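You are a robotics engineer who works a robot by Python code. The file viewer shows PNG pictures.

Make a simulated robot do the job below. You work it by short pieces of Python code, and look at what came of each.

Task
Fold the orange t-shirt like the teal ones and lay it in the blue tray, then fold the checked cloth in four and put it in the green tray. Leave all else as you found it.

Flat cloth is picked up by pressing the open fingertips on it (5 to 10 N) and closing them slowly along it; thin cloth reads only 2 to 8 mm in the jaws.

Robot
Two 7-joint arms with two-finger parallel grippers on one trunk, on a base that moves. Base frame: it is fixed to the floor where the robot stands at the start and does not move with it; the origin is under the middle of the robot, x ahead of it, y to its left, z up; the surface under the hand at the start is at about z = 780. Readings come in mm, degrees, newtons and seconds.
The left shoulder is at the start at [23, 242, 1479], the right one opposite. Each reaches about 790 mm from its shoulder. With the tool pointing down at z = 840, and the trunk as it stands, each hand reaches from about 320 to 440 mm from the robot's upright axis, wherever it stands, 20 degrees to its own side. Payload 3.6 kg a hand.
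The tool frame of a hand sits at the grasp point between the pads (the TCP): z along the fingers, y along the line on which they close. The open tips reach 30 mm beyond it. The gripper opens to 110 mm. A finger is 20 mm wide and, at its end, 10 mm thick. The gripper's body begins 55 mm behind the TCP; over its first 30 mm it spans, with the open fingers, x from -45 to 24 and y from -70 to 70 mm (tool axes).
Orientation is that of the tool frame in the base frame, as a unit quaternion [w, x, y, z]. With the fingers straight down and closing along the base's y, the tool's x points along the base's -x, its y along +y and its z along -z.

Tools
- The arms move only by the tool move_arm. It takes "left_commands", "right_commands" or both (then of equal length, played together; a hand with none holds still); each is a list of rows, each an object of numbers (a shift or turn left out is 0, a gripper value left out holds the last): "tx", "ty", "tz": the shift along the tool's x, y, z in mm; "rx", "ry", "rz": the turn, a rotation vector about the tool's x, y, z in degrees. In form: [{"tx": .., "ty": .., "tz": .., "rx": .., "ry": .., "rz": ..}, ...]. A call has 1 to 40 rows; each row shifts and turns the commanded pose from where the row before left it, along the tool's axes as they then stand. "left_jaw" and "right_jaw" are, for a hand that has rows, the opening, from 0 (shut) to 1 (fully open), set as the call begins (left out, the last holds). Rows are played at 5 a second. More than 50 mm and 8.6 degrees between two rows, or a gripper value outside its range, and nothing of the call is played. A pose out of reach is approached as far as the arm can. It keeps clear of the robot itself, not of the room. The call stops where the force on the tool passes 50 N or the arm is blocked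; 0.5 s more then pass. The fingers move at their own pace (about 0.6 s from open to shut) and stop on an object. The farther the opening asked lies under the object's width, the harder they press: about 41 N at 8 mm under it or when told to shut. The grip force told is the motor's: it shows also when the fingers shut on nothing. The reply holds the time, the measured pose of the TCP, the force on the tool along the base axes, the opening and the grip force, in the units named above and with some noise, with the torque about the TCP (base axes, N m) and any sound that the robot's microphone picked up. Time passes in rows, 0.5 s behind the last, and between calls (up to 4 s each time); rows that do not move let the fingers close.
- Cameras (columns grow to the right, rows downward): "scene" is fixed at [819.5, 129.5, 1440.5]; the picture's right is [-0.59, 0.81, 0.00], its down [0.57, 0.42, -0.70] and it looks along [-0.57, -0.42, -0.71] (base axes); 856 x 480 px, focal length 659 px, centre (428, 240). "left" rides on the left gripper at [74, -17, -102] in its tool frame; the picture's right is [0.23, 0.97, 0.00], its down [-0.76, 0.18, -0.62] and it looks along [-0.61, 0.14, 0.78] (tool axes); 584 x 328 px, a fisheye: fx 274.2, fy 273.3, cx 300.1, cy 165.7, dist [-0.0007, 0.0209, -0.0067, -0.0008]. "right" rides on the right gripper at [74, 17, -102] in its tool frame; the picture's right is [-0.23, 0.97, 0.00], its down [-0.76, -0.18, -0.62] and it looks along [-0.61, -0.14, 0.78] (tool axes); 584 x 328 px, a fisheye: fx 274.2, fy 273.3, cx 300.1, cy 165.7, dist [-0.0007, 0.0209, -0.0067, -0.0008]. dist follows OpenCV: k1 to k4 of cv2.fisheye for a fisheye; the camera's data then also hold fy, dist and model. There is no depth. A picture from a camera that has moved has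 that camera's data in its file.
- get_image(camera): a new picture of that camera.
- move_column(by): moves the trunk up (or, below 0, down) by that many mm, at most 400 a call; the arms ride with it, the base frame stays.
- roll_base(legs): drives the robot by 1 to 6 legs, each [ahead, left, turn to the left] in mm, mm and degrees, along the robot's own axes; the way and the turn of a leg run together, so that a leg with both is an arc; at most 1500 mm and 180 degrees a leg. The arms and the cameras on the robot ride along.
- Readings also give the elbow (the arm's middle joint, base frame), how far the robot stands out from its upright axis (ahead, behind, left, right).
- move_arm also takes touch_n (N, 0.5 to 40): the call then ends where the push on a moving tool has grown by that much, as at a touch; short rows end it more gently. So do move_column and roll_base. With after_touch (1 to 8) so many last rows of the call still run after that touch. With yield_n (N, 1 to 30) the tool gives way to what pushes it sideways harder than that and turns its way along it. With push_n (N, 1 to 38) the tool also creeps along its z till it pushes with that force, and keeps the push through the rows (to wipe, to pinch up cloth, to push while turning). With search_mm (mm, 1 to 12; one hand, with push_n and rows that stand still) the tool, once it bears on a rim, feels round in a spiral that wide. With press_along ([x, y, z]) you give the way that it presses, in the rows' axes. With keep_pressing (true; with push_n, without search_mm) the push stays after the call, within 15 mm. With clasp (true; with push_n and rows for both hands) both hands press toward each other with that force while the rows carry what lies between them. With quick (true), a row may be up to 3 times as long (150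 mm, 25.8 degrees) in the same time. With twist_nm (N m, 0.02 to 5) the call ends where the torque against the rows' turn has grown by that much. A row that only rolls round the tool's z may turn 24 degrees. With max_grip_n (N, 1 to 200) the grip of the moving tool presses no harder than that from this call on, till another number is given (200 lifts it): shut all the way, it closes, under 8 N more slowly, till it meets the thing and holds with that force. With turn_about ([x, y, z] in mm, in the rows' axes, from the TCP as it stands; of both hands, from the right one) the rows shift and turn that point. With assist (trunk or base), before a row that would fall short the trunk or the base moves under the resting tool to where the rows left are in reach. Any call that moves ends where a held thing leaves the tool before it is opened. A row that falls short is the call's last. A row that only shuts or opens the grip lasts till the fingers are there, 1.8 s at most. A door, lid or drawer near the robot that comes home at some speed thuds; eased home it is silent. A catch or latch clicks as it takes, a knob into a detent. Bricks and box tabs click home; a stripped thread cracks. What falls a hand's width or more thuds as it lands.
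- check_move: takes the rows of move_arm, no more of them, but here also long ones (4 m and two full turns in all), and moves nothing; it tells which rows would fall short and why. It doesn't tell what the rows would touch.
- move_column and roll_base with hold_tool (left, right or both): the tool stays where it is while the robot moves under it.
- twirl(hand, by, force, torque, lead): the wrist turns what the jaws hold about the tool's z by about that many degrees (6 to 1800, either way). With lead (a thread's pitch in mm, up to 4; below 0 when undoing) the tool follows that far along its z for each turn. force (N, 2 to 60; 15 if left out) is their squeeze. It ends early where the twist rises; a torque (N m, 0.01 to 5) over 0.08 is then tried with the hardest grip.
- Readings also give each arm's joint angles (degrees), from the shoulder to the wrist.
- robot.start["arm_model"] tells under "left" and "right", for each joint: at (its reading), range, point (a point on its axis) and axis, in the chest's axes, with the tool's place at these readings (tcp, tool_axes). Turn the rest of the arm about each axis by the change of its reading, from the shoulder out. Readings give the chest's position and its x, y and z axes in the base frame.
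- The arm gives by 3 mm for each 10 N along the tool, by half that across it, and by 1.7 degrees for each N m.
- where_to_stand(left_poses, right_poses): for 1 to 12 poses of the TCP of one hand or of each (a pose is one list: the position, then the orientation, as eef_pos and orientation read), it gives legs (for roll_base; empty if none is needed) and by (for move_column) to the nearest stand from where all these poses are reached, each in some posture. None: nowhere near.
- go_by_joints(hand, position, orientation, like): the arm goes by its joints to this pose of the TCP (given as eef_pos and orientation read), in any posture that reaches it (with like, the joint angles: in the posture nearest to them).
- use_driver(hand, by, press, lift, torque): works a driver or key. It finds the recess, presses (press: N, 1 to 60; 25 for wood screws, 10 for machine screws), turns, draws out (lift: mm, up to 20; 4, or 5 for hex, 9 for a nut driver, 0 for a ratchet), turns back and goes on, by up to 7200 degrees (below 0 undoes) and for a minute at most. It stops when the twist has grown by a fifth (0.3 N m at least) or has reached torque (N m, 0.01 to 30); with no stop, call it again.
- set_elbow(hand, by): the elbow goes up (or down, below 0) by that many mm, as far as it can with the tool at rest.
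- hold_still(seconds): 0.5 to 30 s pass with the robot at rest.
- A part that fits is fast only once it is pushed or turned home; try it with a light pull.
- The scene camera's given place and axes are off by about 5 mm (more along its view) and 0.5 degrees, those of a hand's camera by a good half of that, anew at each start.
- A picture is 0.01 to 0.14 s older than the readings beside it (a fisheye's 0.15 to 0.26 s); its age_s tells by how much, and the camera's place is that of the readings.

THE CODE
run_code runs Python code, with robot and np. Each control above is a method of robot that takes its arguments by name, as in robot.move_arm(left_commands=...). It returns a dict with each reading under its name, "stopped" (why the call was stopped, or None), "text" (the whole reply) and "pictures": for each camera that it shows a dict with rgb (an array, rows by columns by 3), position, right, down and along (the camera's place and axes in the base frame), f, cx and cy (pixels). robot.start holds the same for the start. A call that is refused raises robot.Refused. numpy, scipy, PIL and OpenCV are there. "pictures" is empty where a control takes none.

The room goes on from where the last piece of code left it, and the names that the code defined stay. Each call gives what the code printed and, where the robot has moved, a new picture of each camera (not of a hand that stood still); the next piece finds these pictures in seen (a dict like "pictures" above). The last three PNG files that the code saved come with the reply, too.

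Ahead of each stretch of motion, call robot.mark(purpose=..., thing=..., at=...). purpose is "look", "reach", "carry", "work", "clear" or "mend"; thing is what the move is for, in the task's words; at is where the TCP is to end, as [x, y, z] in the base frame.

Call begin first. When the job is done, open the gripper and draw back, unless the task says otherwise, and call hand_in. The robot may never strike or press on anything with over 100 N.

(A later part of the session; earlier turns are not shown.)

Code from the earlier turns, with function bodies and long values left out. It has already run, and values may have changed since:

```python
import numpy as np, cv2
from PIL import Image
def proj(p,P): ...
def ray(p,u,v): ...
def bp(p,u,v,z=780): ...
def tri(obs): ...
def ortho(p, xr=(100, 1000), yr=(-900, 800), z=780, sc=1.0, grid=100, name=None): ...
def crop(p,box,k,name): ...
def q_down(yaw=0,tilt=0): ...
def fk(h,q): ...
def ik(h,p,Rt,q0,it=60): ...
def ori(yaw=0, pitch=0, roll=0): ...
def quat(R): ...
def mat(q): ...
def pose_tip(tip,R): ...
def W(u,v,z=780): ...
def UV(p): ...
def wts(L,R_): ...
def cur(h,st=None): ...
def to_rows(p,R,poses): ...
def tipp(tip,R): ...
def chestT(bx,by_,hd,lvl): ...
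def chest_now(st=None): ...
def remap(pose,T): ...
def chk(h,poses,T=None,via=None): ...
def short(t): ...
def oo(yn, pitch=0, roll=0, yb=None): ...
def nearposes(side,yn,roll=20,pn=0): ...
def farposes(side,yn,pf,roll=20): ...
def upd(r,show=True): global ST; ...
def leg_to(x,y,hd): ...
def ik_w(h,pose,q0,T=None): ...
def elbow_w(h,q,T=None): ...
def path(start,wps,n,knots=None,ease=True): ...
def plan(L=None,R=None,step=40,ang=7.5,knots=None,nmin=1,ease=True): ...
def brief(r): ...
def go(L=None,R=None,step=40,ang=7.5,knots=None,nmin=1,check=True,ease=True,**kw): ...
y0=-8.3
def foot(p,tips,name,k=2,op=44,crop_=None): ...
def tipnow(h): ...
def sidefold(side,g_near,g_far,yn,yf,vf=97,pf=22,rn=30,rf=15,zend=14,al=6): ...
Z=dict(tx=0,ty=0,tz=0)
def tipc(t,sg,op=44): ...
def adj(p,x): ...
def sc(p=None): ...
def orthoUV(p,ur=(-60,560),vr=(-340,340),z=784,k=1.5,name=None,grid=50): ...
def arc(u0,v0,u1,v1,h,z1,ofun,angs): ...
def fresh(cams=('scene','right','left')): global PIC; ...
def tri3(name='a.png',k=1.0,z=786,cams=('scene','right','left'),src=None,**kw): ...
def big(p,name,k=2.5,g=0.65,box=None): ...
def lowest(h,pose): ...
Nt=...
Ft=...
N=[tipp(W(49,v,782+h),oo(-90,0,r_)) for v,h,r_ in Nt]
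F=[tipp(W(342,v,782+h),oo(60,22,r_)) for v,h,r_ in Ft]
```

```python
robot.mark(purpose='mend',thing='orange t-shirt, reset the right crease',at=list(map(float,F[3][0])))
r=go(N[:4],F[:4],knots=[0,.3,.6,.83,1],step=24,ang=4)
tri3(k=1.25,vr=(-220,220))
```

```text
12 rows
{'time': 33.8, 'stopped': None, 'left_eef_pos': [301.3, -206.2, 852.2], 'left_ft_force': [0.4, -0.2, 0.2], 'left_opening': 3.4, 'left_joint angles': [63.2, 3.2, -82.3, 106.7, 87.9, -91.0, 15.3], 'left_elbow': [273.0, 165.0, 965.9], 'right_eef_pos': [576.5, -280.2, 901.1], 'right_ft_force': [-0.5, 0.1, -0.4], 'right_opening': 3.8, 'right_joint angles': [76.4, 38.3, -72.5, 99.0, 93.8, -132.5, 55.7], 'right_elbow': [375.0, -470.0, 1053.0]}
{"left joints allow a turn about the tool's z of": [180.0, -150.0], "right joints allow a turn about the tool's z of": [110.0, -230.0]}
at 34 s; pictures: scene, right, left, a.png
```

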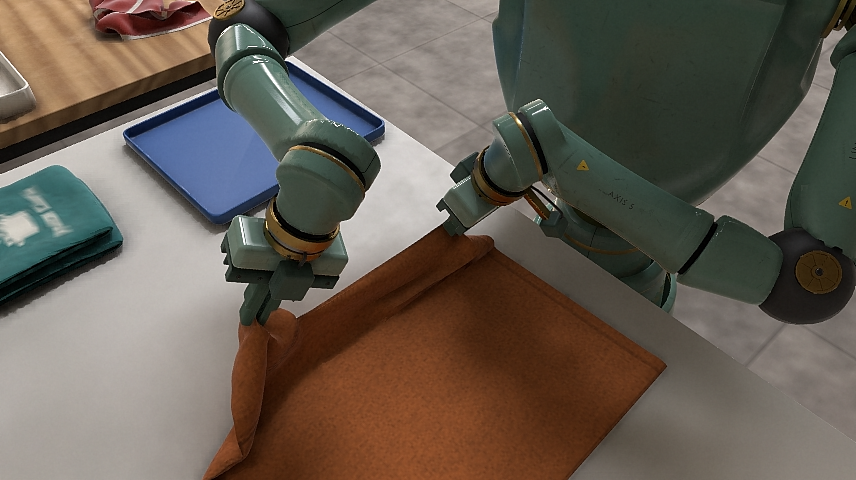

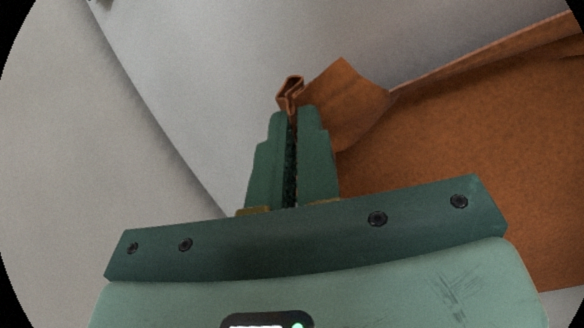

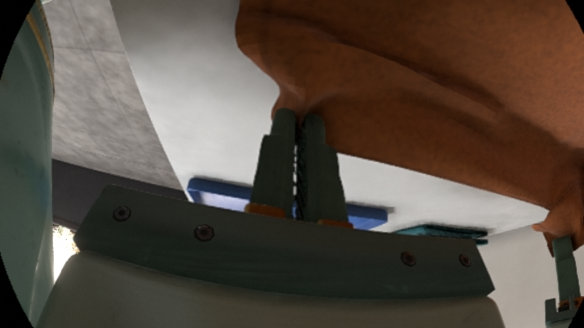

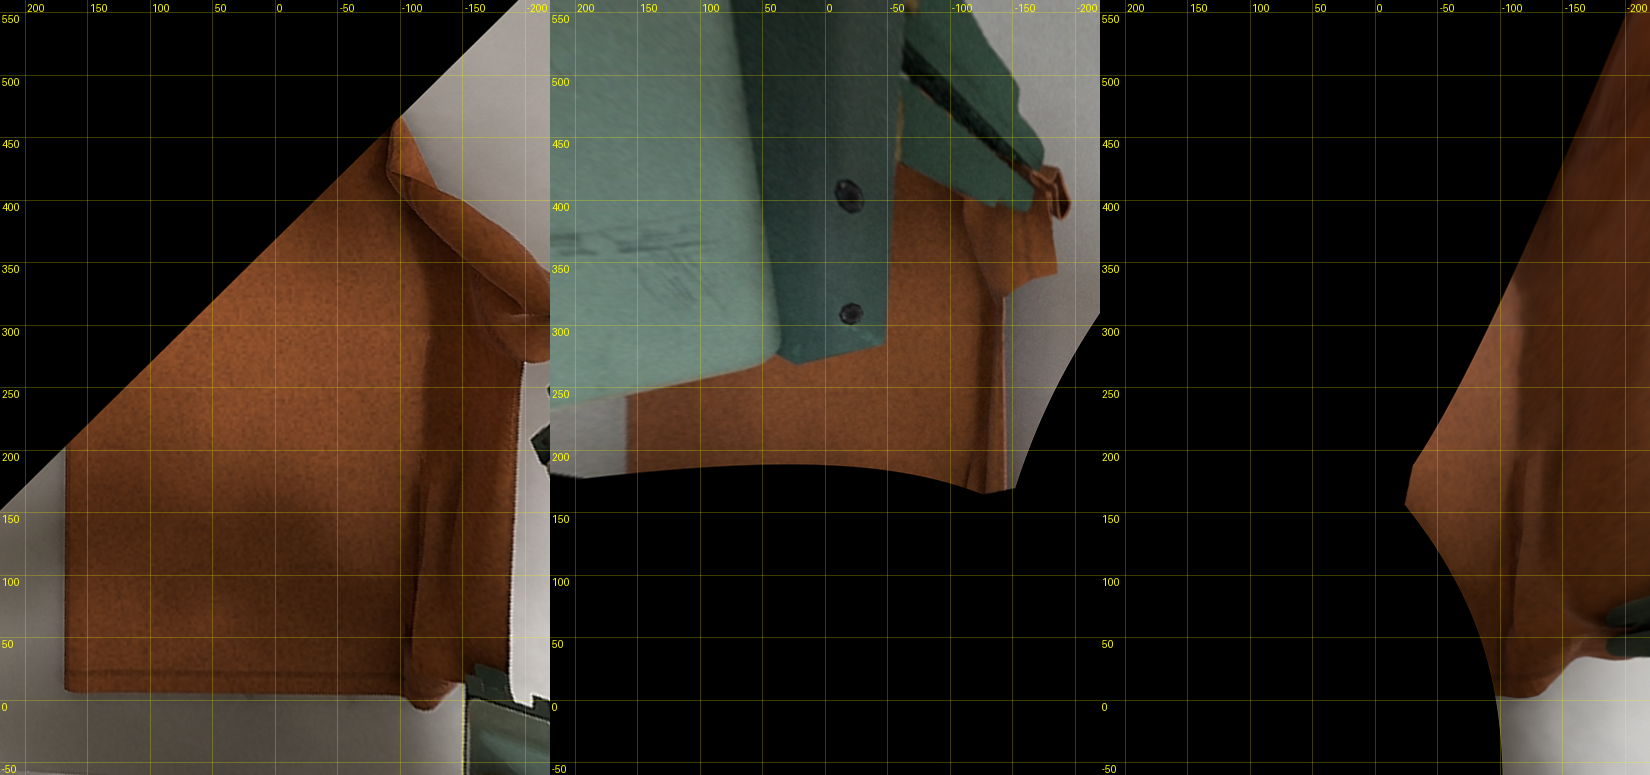

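```python
Nt=[(-122,46,-35),(-103,40,-42),(-88,29,-46),(-76,20,-48)]
Ft=[(-135,98,-26),(-100,86,-32),(-68,56,-35),(-40,26,-36)]
N=[tipp(W(49,v,782+h),oo(-90,0,r_)) for v,h,r_ in Nt];F=[tipp(W(342,v,782+h),oo(60,22,r_)) for v,h,r_ in Ft]
robot.mark(purpose='work',thing='orange t-shirt, fold right side in',at=list(map(float,F[-1][0])))
r=go(N,F,knots=[0,.22,.46,.74,1],step=20,ang=4)
tri3(k=1.25,vr=(-220,220))
```

```text
10 rows
{'time': 36.1, 'stopped': None, 'left_eef_pos': [312.1, -133.4, 822.5], 'left_ft_force': [0.8, -0.5, 1.2], 'left_opening': 3.4, 'left_joint angles': [47.3, 22.3, -70.1, 110.5, 90.9, -71.8, -18.7], 'left_elbow': [191.0, 257.1, 917.9], 'right_eef_pos': [595.1, -145.6, 830.9], 'right_ft_force': [-0.8, 0.1, 0.2], 'right_opening': 3.8, 'right_joint angles': [78.8, 1.6, -87.5, 54.1, 86.9, -131.9, 51.7], 'right_elbow': [389.8, -272.9, 1038.1]}
{"left joints allow a turn about the tool's z of": [150.0, -190.0], "right joints allow a turn about the tool's z of": [120.0, -220.0]}
at 36 s; pictures: scene, right, left, a.png
```

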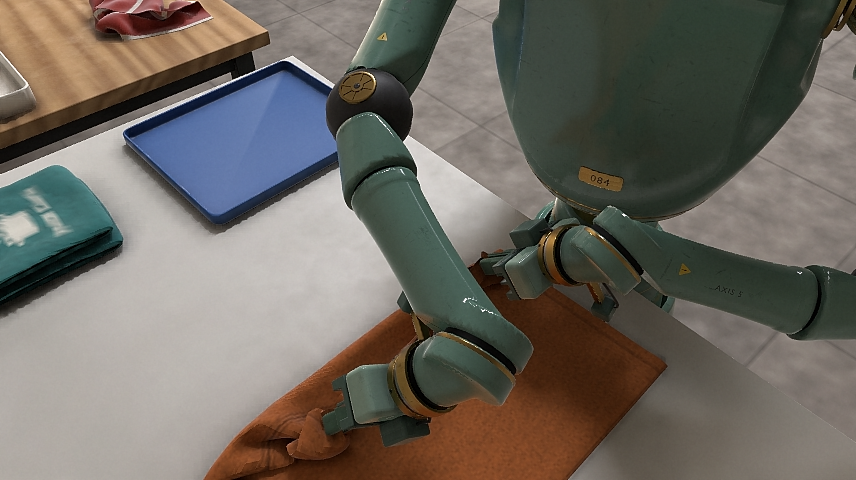

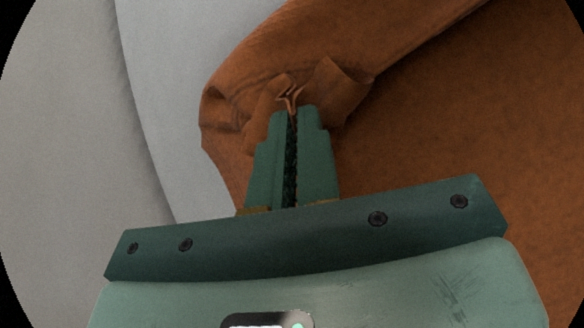

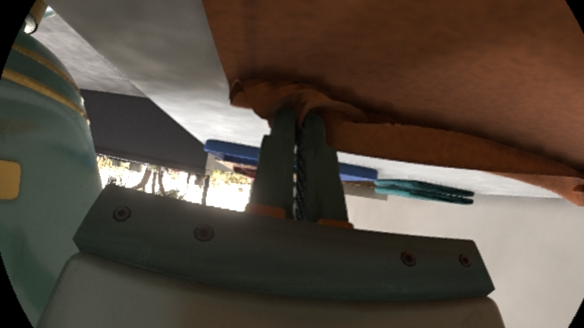

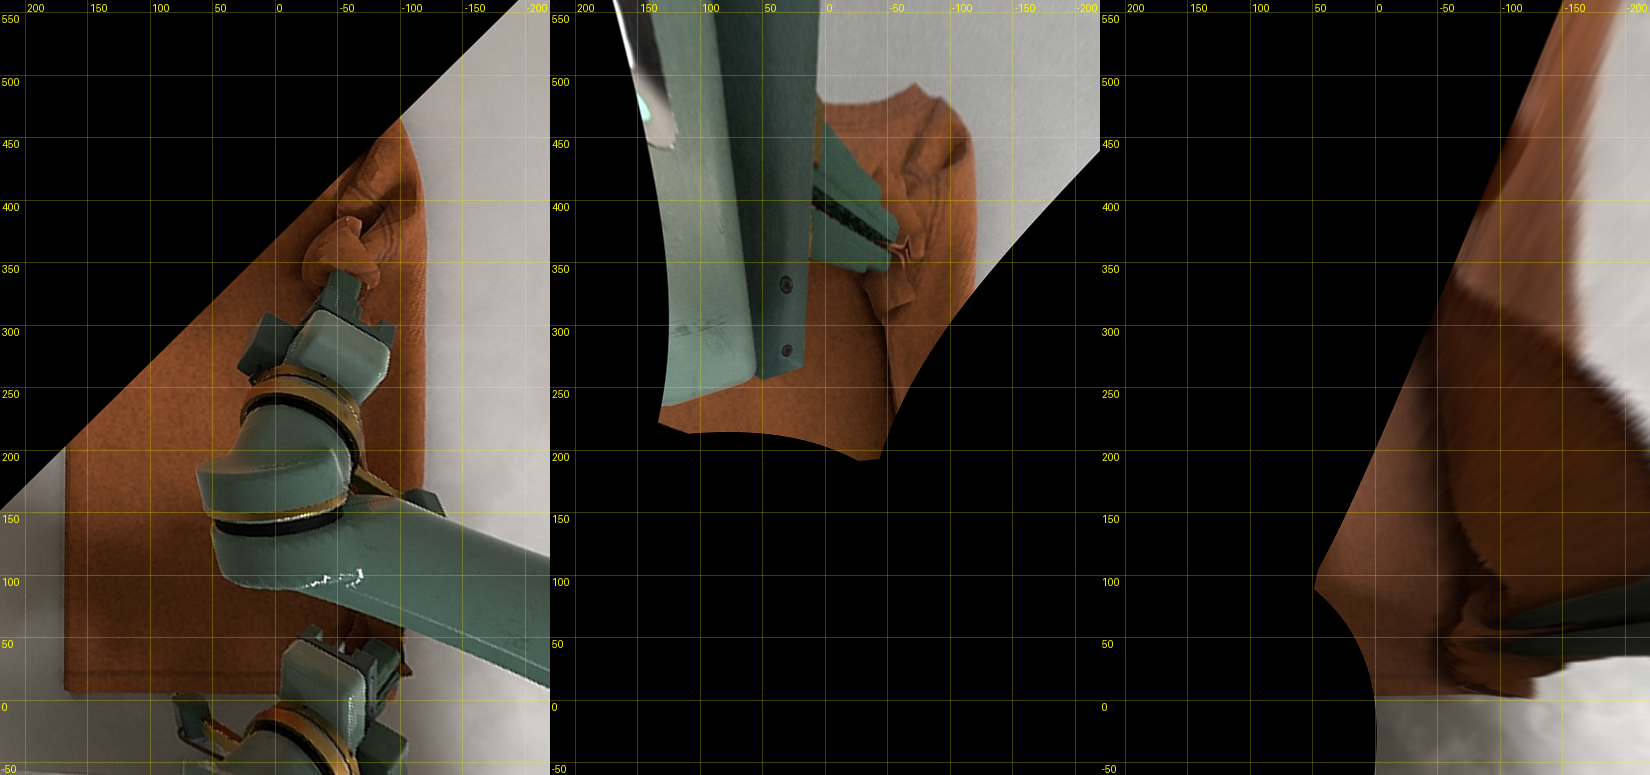

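```python
N=[tipp(W(46,-66,800),oo(-90,0,-49))];F=[tipp(W(346,-6,800),oo(60,22,-36))]
print(lowest('left',N[0]),lowest('right',F[0]))
r=go(N,F,step=10,ang=4)
tri3(k=1.25,vr=(-220,220))
big(PIC['scene'],'b.png',3,0.7,(180,220,600,480))
```

```text
802.7512828902619 808.726685736835
5 rows
{'time': 37.9, 'stopped': None, 'left_eef_pos': [311.6, -123.9, 820.0], 'left_ft_force': [1.8, -0.4, 0.9], 'left_opening': 3.4, 'left_joint angles': [46.2, 24.2, -69.2, 111.0, 92.0, -70.6, -21.5], 'left_elbow': [184.0, 265.9, 918.0], 'right_eef_pos': [604.0, -111.7, 822.8], 'right_ft_force': [-1.5, -0.3, 0.3], 'right_opening': 3.8, 'right_joint angles': [79.2, -9.6, -88.3, 35.2, 79.8, -121.5, 41.3], 'right_elbow': [371.1, -215.1, 1042.9]}
{"left joints allow a turn about the tool's z of": [150.0, -190.0], "right joints allow a turn about the tool's z of": [130.0, -210.0]}
at 38 s; pictures: scene, right, left, a.png, b.png
```

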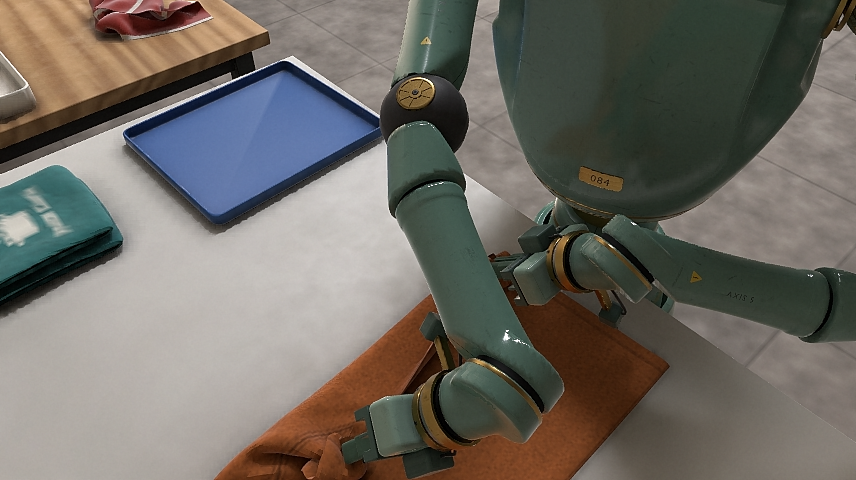

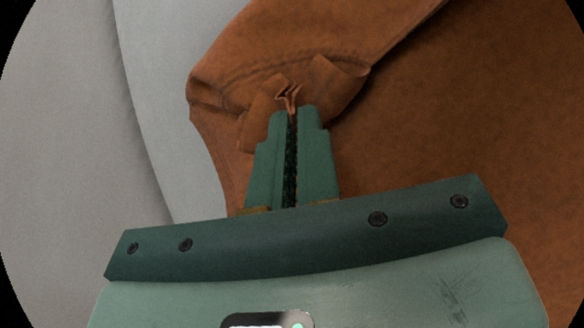

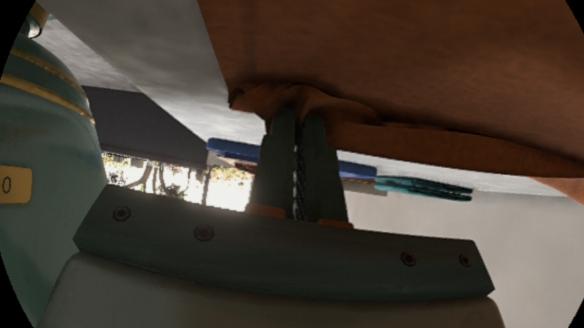

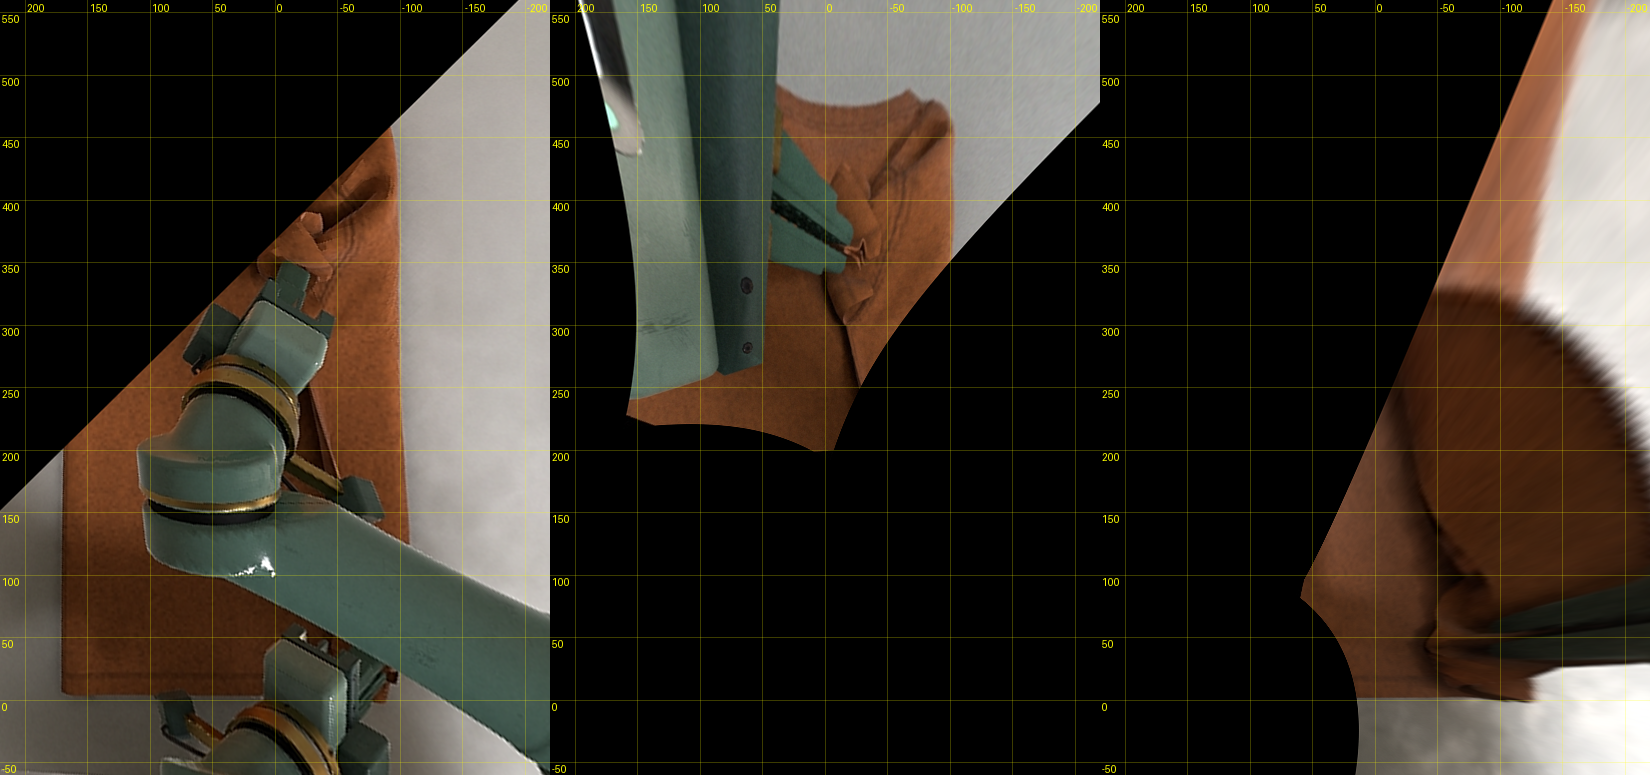

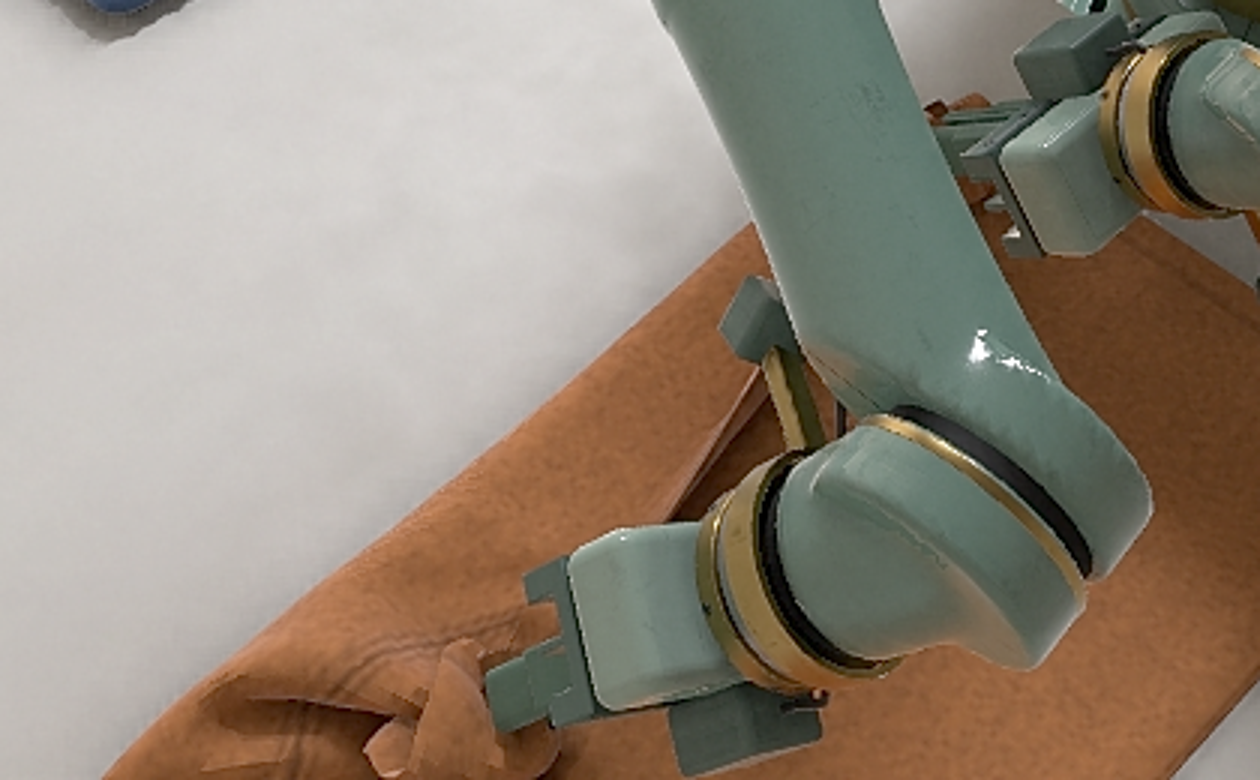

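```python
N=[tipp(W(46,-62,803),oo(-90,0,-49)),tipp(W(46,-25,825),oo(-90,0,-40)),tipp(W(60,10,890),oo(-90,0,-15))]
F=[tipp(W(346,-3,804),oo(60,22,-36)),tipp(W(340,22,828),oo(60,24,-28)),tipp(W(320,25,900),oo(60,24,-8))]
robot.mark(purpose='clear',thing='orange t-shirt',at=list(map(float,F[-1][0])))
cm=plan(N,F,step=24,ang=6,knots=[0,.28,.58,1],nmin=11)
print(robot.check_move(**cm)['text'])
r=go(N,F,step=24,ang=6,knots=[0,.28,.58,1],nmin=11,left_jaw=0.25,right_jaw=0.25)
tri3(k=1.25,vr=(-220,220))
```

```text
every row is in reach
12 rows
{'time': 45.8, 'stopped': None, 'left_eef_pos': [333.6, -64.0, 918.8], 'left_ft_force': [0.2, -0.2, -0.3], 'left_opening': 27.4, 'left_joint angles': [82.2, 21.2, -81.6, 119.4, 111.1, -102.2, 19.3], 'left_elbow': [291.1, 267.1, 1062.0], 'right_eef_pos': [580.5, -89.5, 926.7], 'right_ft_force': [-0.4, -0.1, -0.5], 'right_opening': 27.8, 'right_joint angles': [84.9, 11.5, -77.3, 79.9, 92.7, -125.9, 63.2], 'right_elbow': [410.1, -324.9, 1074.8]}
{"left joints allow a turn about the tool's z of": [220.0, -160.0], "right joints allow a turn about the tool's z of": [110.0, -230.0]}
at 46 s; pictures: scene, right, left, a.png
```

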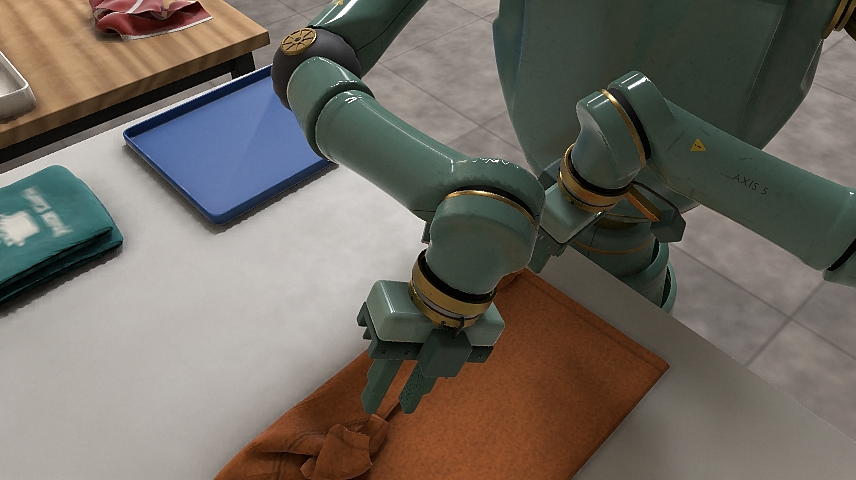

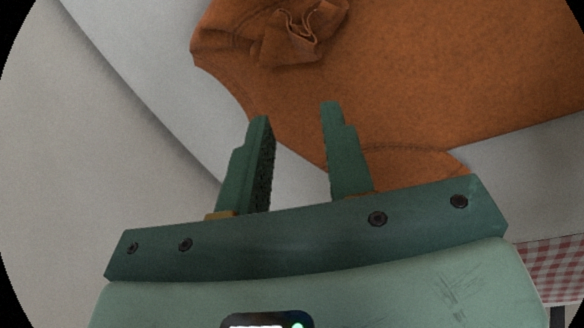

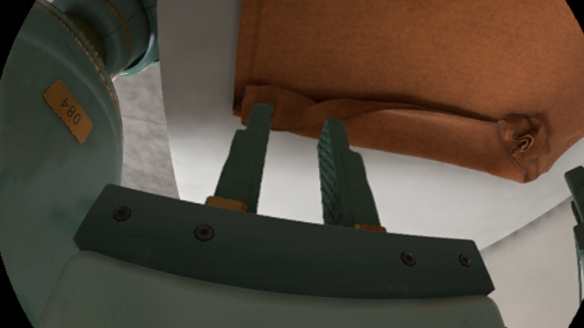

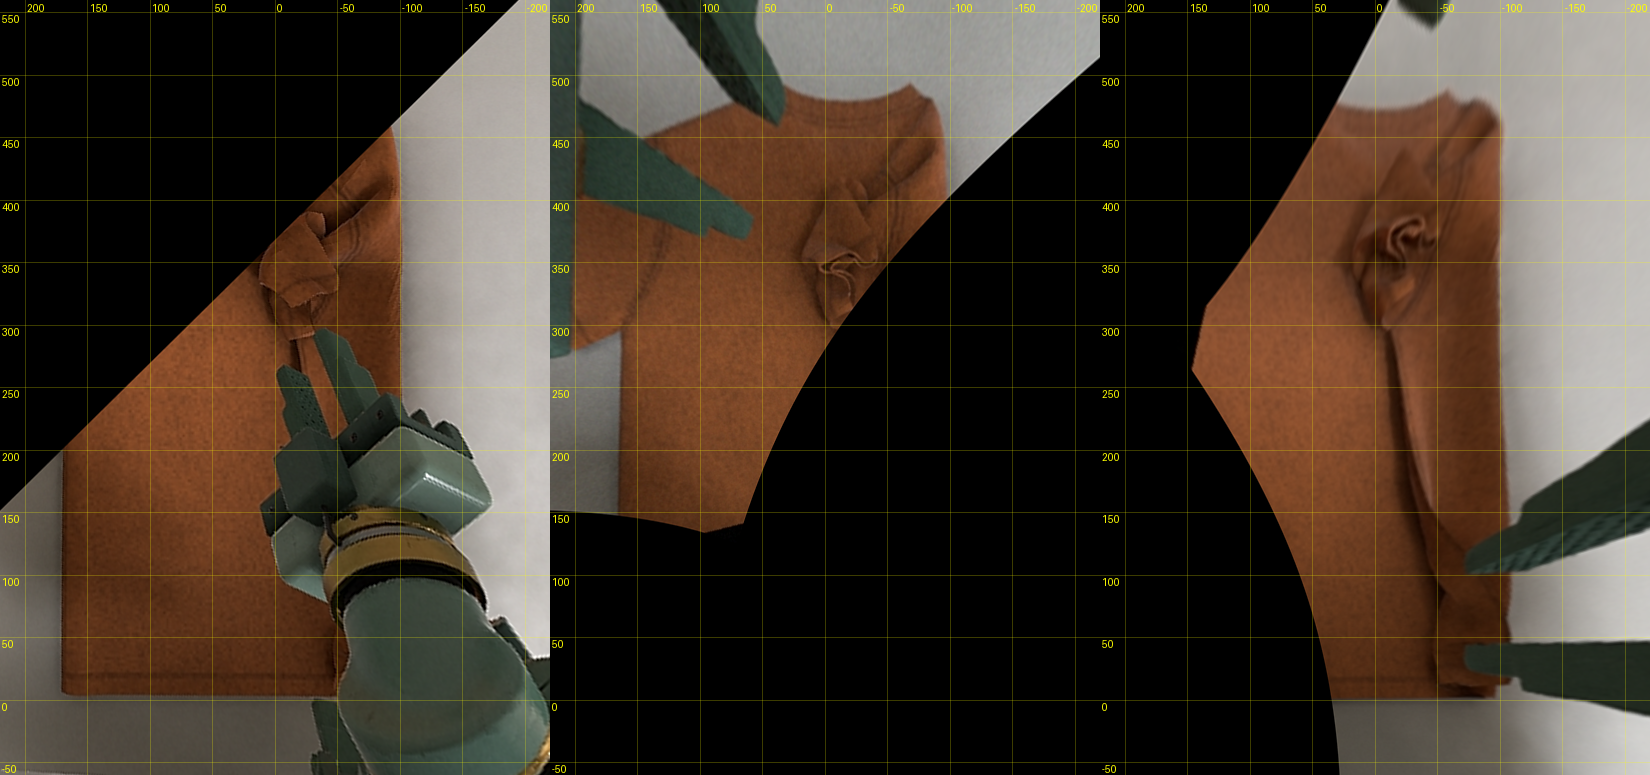

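```python
big(PIC['scene'],'a.png',6,0.7,(210,360,420,480))
big(PIC['right'],'b.png',6,0.7,(180,0,380,110))
big(PIC['left'],'c.png',4,0.6,(215,50,584,200))
PA=dict(PIC)
```

```text
at 46 s; pictures: a.png, b.png, c.png
```

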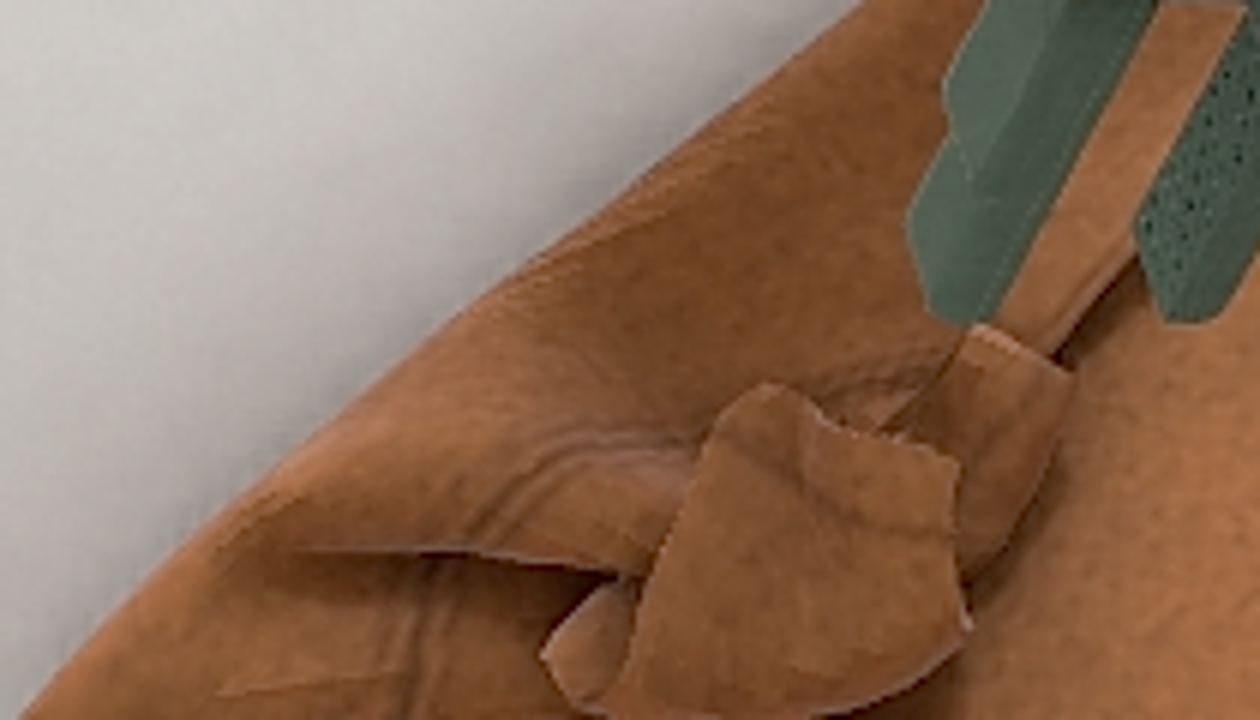

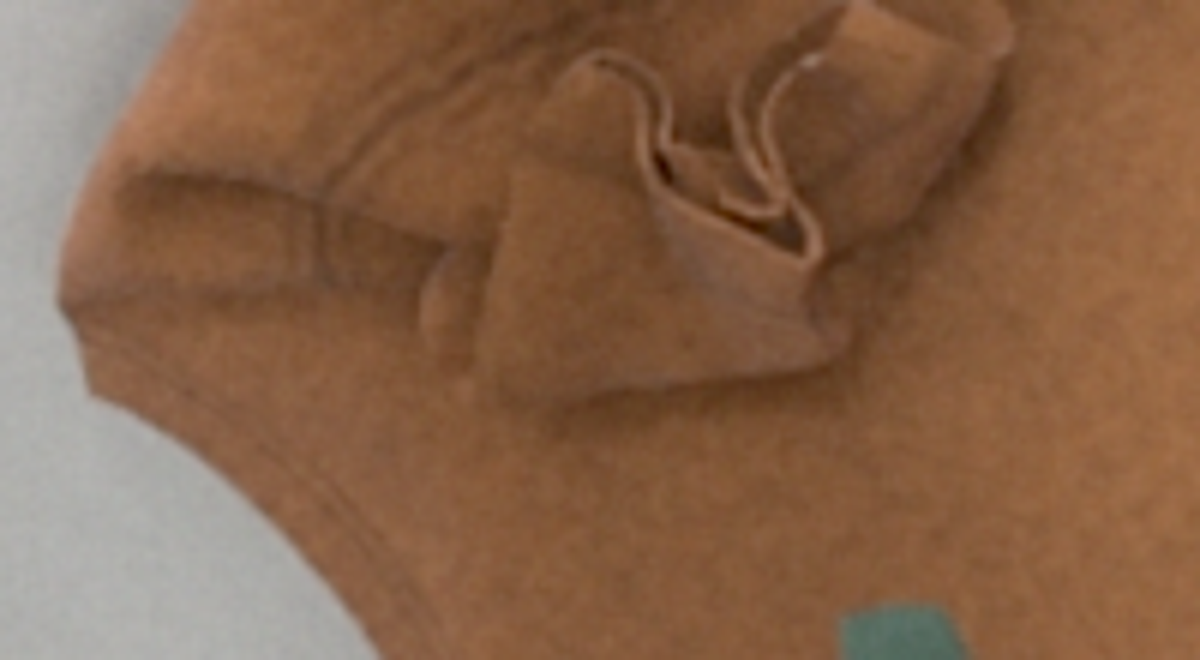

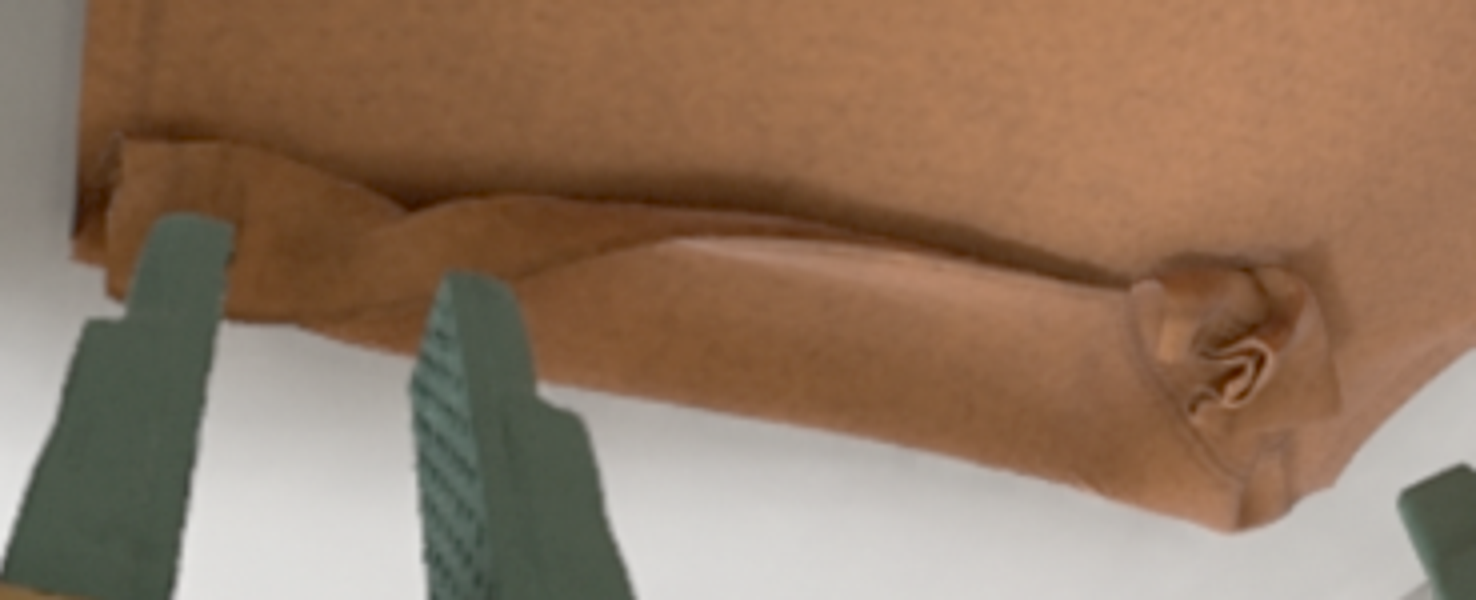

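```python
Sc=sc(PA['scene']);Rc_=PA['right'];Lc_=PA['left']
def T3(*o):
    X,e=tri(o);return UV(X).round(0),round(X[2]),np.round(e,1)
print('upper corner',T3((Sc,338.3,424.2),(Rc_,280,9.2)))
print('peak',T3((Sc,369.7,437),(Rc_,315.8,42.5)))
print('base',T3((Sc,372,464.7),(Rc_,320.8,58.3)))
print('lower corner',T3((Sc,372.5,414.5),(Rc_,322.5,0)))
print('seam ridge',T3((Sc,288,452),(Rc_,234.5,32.5)))
print('small',T3((Sc,300.5,469),(Rc_,250,53)))
for uv in [(245.5,83.5),(242,124),(234,113),(290,130),(345,119),(384,110),(345,99)]:
    print(uv,[UV(bp(Lc_,*uv,z)).round(0) for z in (785,795,805)])
```

```text
upper corner (array([335., -36.]), 811, array([0.5, 0.5]))
peak (array([325.,   2.]), 821, array([0.7, 0.7]))
base (array([339.,  18.]), 804, array([2.1, 2.1]))
lower corner (array([302., -20.]), 810, array([1., 1.]))
seam ridge (array([391., -51.]), 807, array([0.6, 0.6]))
small (array([393., -27.]), 808, array([0.4, 0.4]))
(245.5, 83.5) [array([ 13., -51.]), array([ 14., -43.]), array([ 16., -35.])]
(242, 124) [array([  13., -109.]), array([ 15., -98.]), array([ 16., -88.])]
(234, 113) [array([  4., -94.]), array([  5., -84.]), array([  7., -74.])]
(290, 130) [array([  68., -104.]), array([ 67., -94.]), array([ 66., -83.])]
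(345, 119) [array([121., -71.]), array([117., -62.]), array([114., -53.])]
(384, 110) [array([155., -46.]), array([150., -38.]), array([145., -31.])]
(345, 99) [array([112., -45.]), array([109., -37.]), array([105., -29.])]
at 46 s; pictures: none, as the robot has not moved
```

```python
def ol(yaw,pitch=0,roll=0):
    # own yaw first (in shirt axes), then lean about the closing axis (pitch) and across it (roll)
    return ori(y0+yaw,pitch,roll)
Rp=ol(10,18,6)
F=[tipp(W(345,-55,860),oo(25,20,3)),tipp(W(352,-70,822),Rp),tipp(W(352,-70,797),Rp)]
robot.mark(purpose='mend',thing='orange t-shirt, smooth the right sleeve',at=list(map(float,F[-1][0])))
print(chk('right',F+[(F[-1][0]+Rp[:,1]*50+[0,0,-10],Rp)]))
r=go(R=F,right_jaw=0.12,step=30,knots=[0,.55,.8,1])
r=upd(robot.move_arm(right_commands=[Z]*5,push_n=5),False);brief(r);print(tipnow('right')[0],UV(tipnow('right')[0]))
```

```text
every row is in reach
12 rows
{'time': 48.7, 'stopped': None, 'left_eef_pos': [333.7, -64.2, 918.7], 'left_ft_force': [0.3, -0.1, -0.4], 'left_opening': 27.4, 'left_joint angles': [82.1, 21.3, -81.6, 119.4, 111.1, -102.2, 19.2], 'left_elbow': [291.1, 267.1, 1062.0], 'right_eef_pos': [601.5, -197.0, 824.6], 'right_ft_force': [-0.5, 0.1, -0.4], 'right_opening': 12.8, 'right_joint angles': [66.1, 32.6, -65.0, 86.6, 77.5, -92.5, 84.4], 'right_elbow': [363.9, -445.8, 1005.8]}
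{"right joints allow a turn about the tool's z of": [90.0, -260.0]}
{'time': 50.1, 'stopped': None, 'left_eef_pos': [333.4, -64.2, 918.8], 'left_ft_force': [0.4, -0.3, -0.1], 'left_opening': 27.4, 'left_joint angles': [82.1, 21.3, -81.6, 119.3, 111.1, -102.2, 19.2], 'left_elbow': [291.1, 267.1, 1062.0], 'right_eef_pos': [603.7, -195.9, 817.4], 'right_ft_force': [-1.0, -0.6, 2.9], 'right_opening': 12.8, 'right_joint angles': [65.6, 31.8, -65.1, 85.0, 76.5, -91.2, 83.3], 'right_elbow': [364.1, -443.0, 1002.9]}
{'left_mean force': [0.36, -0.19, -0.18], 'right_mean force': [-0.35, 0.0, 0.26], "right joints allow a turn about the tool's z of": [90.0, -250.0]}
[ 612.8991153  -192.55145145  789.04222328] [354.93686611 -68.02663923]
at 50 s; pictures: scene, right
```

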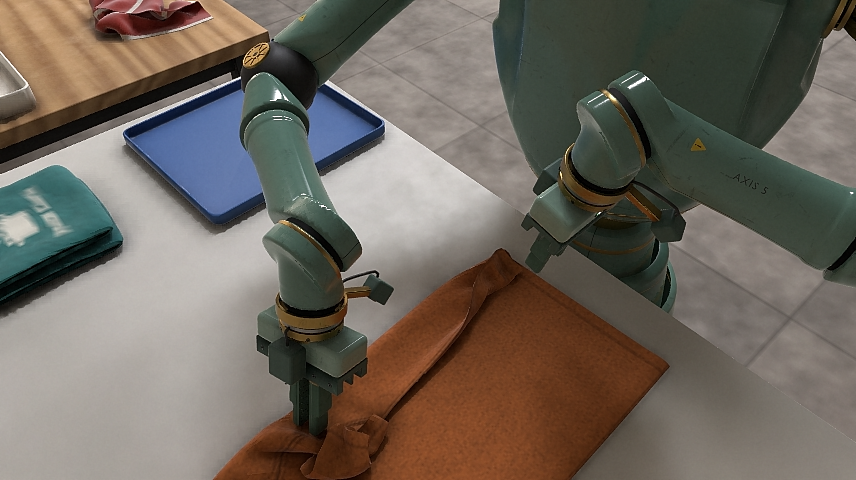

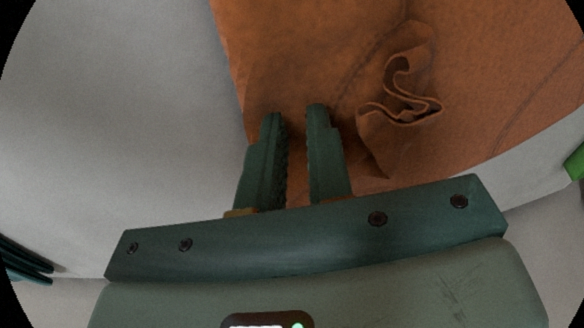

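```python
print(cur('right')[1][:,1].round(2))
last=12.8
for i,op in enumerate((44,77,110)):
    d=(op-last)/2;last=op
    r=upd(robot.move_arm(right_commands=[dict(ty=d,tz=1.0 if i==0 else 0)],right_jaw=op/110),False)
    print(r['right_eef_pos'],r['right_ft_force'],r['right_opening'],r['stopped'])
```

```text
[-0.04  0.99  0.11]
[603.8, -180.6, 819.0] [-0.4, -0.6, 2.5] 43.8 None
[603.1, -164.2, 820.4] [0.0, -0.8, 2.0] 76.8 None
[602.9, -147.7, 822.0] [-0.6, -0.8, 2.3] 110.0 None
at 53 s; pictures: scene, right
```

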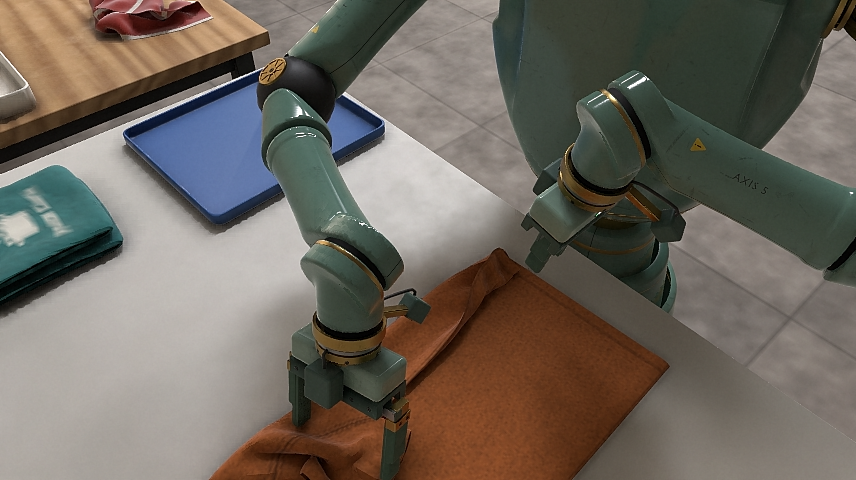

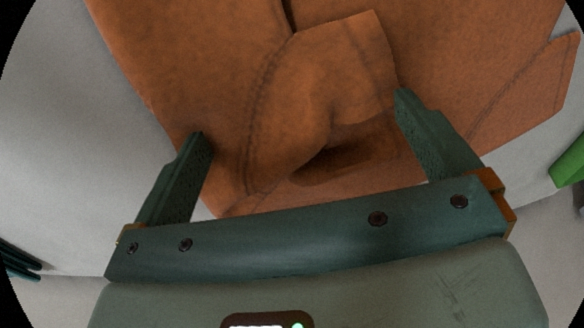

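```python
fresh();PB=dict(PIC)
big(PIC['scene'],'a.png',7,0.7,(400,230,560,380))
big(PIC['left'],'b.png',7,0.6,(215,60,420,170))
big(PIC['right'],'c.png',3,0.7,(100,0,500,240))
```

```text
at 53 s; pictures: a.png, b.png, c.png
```

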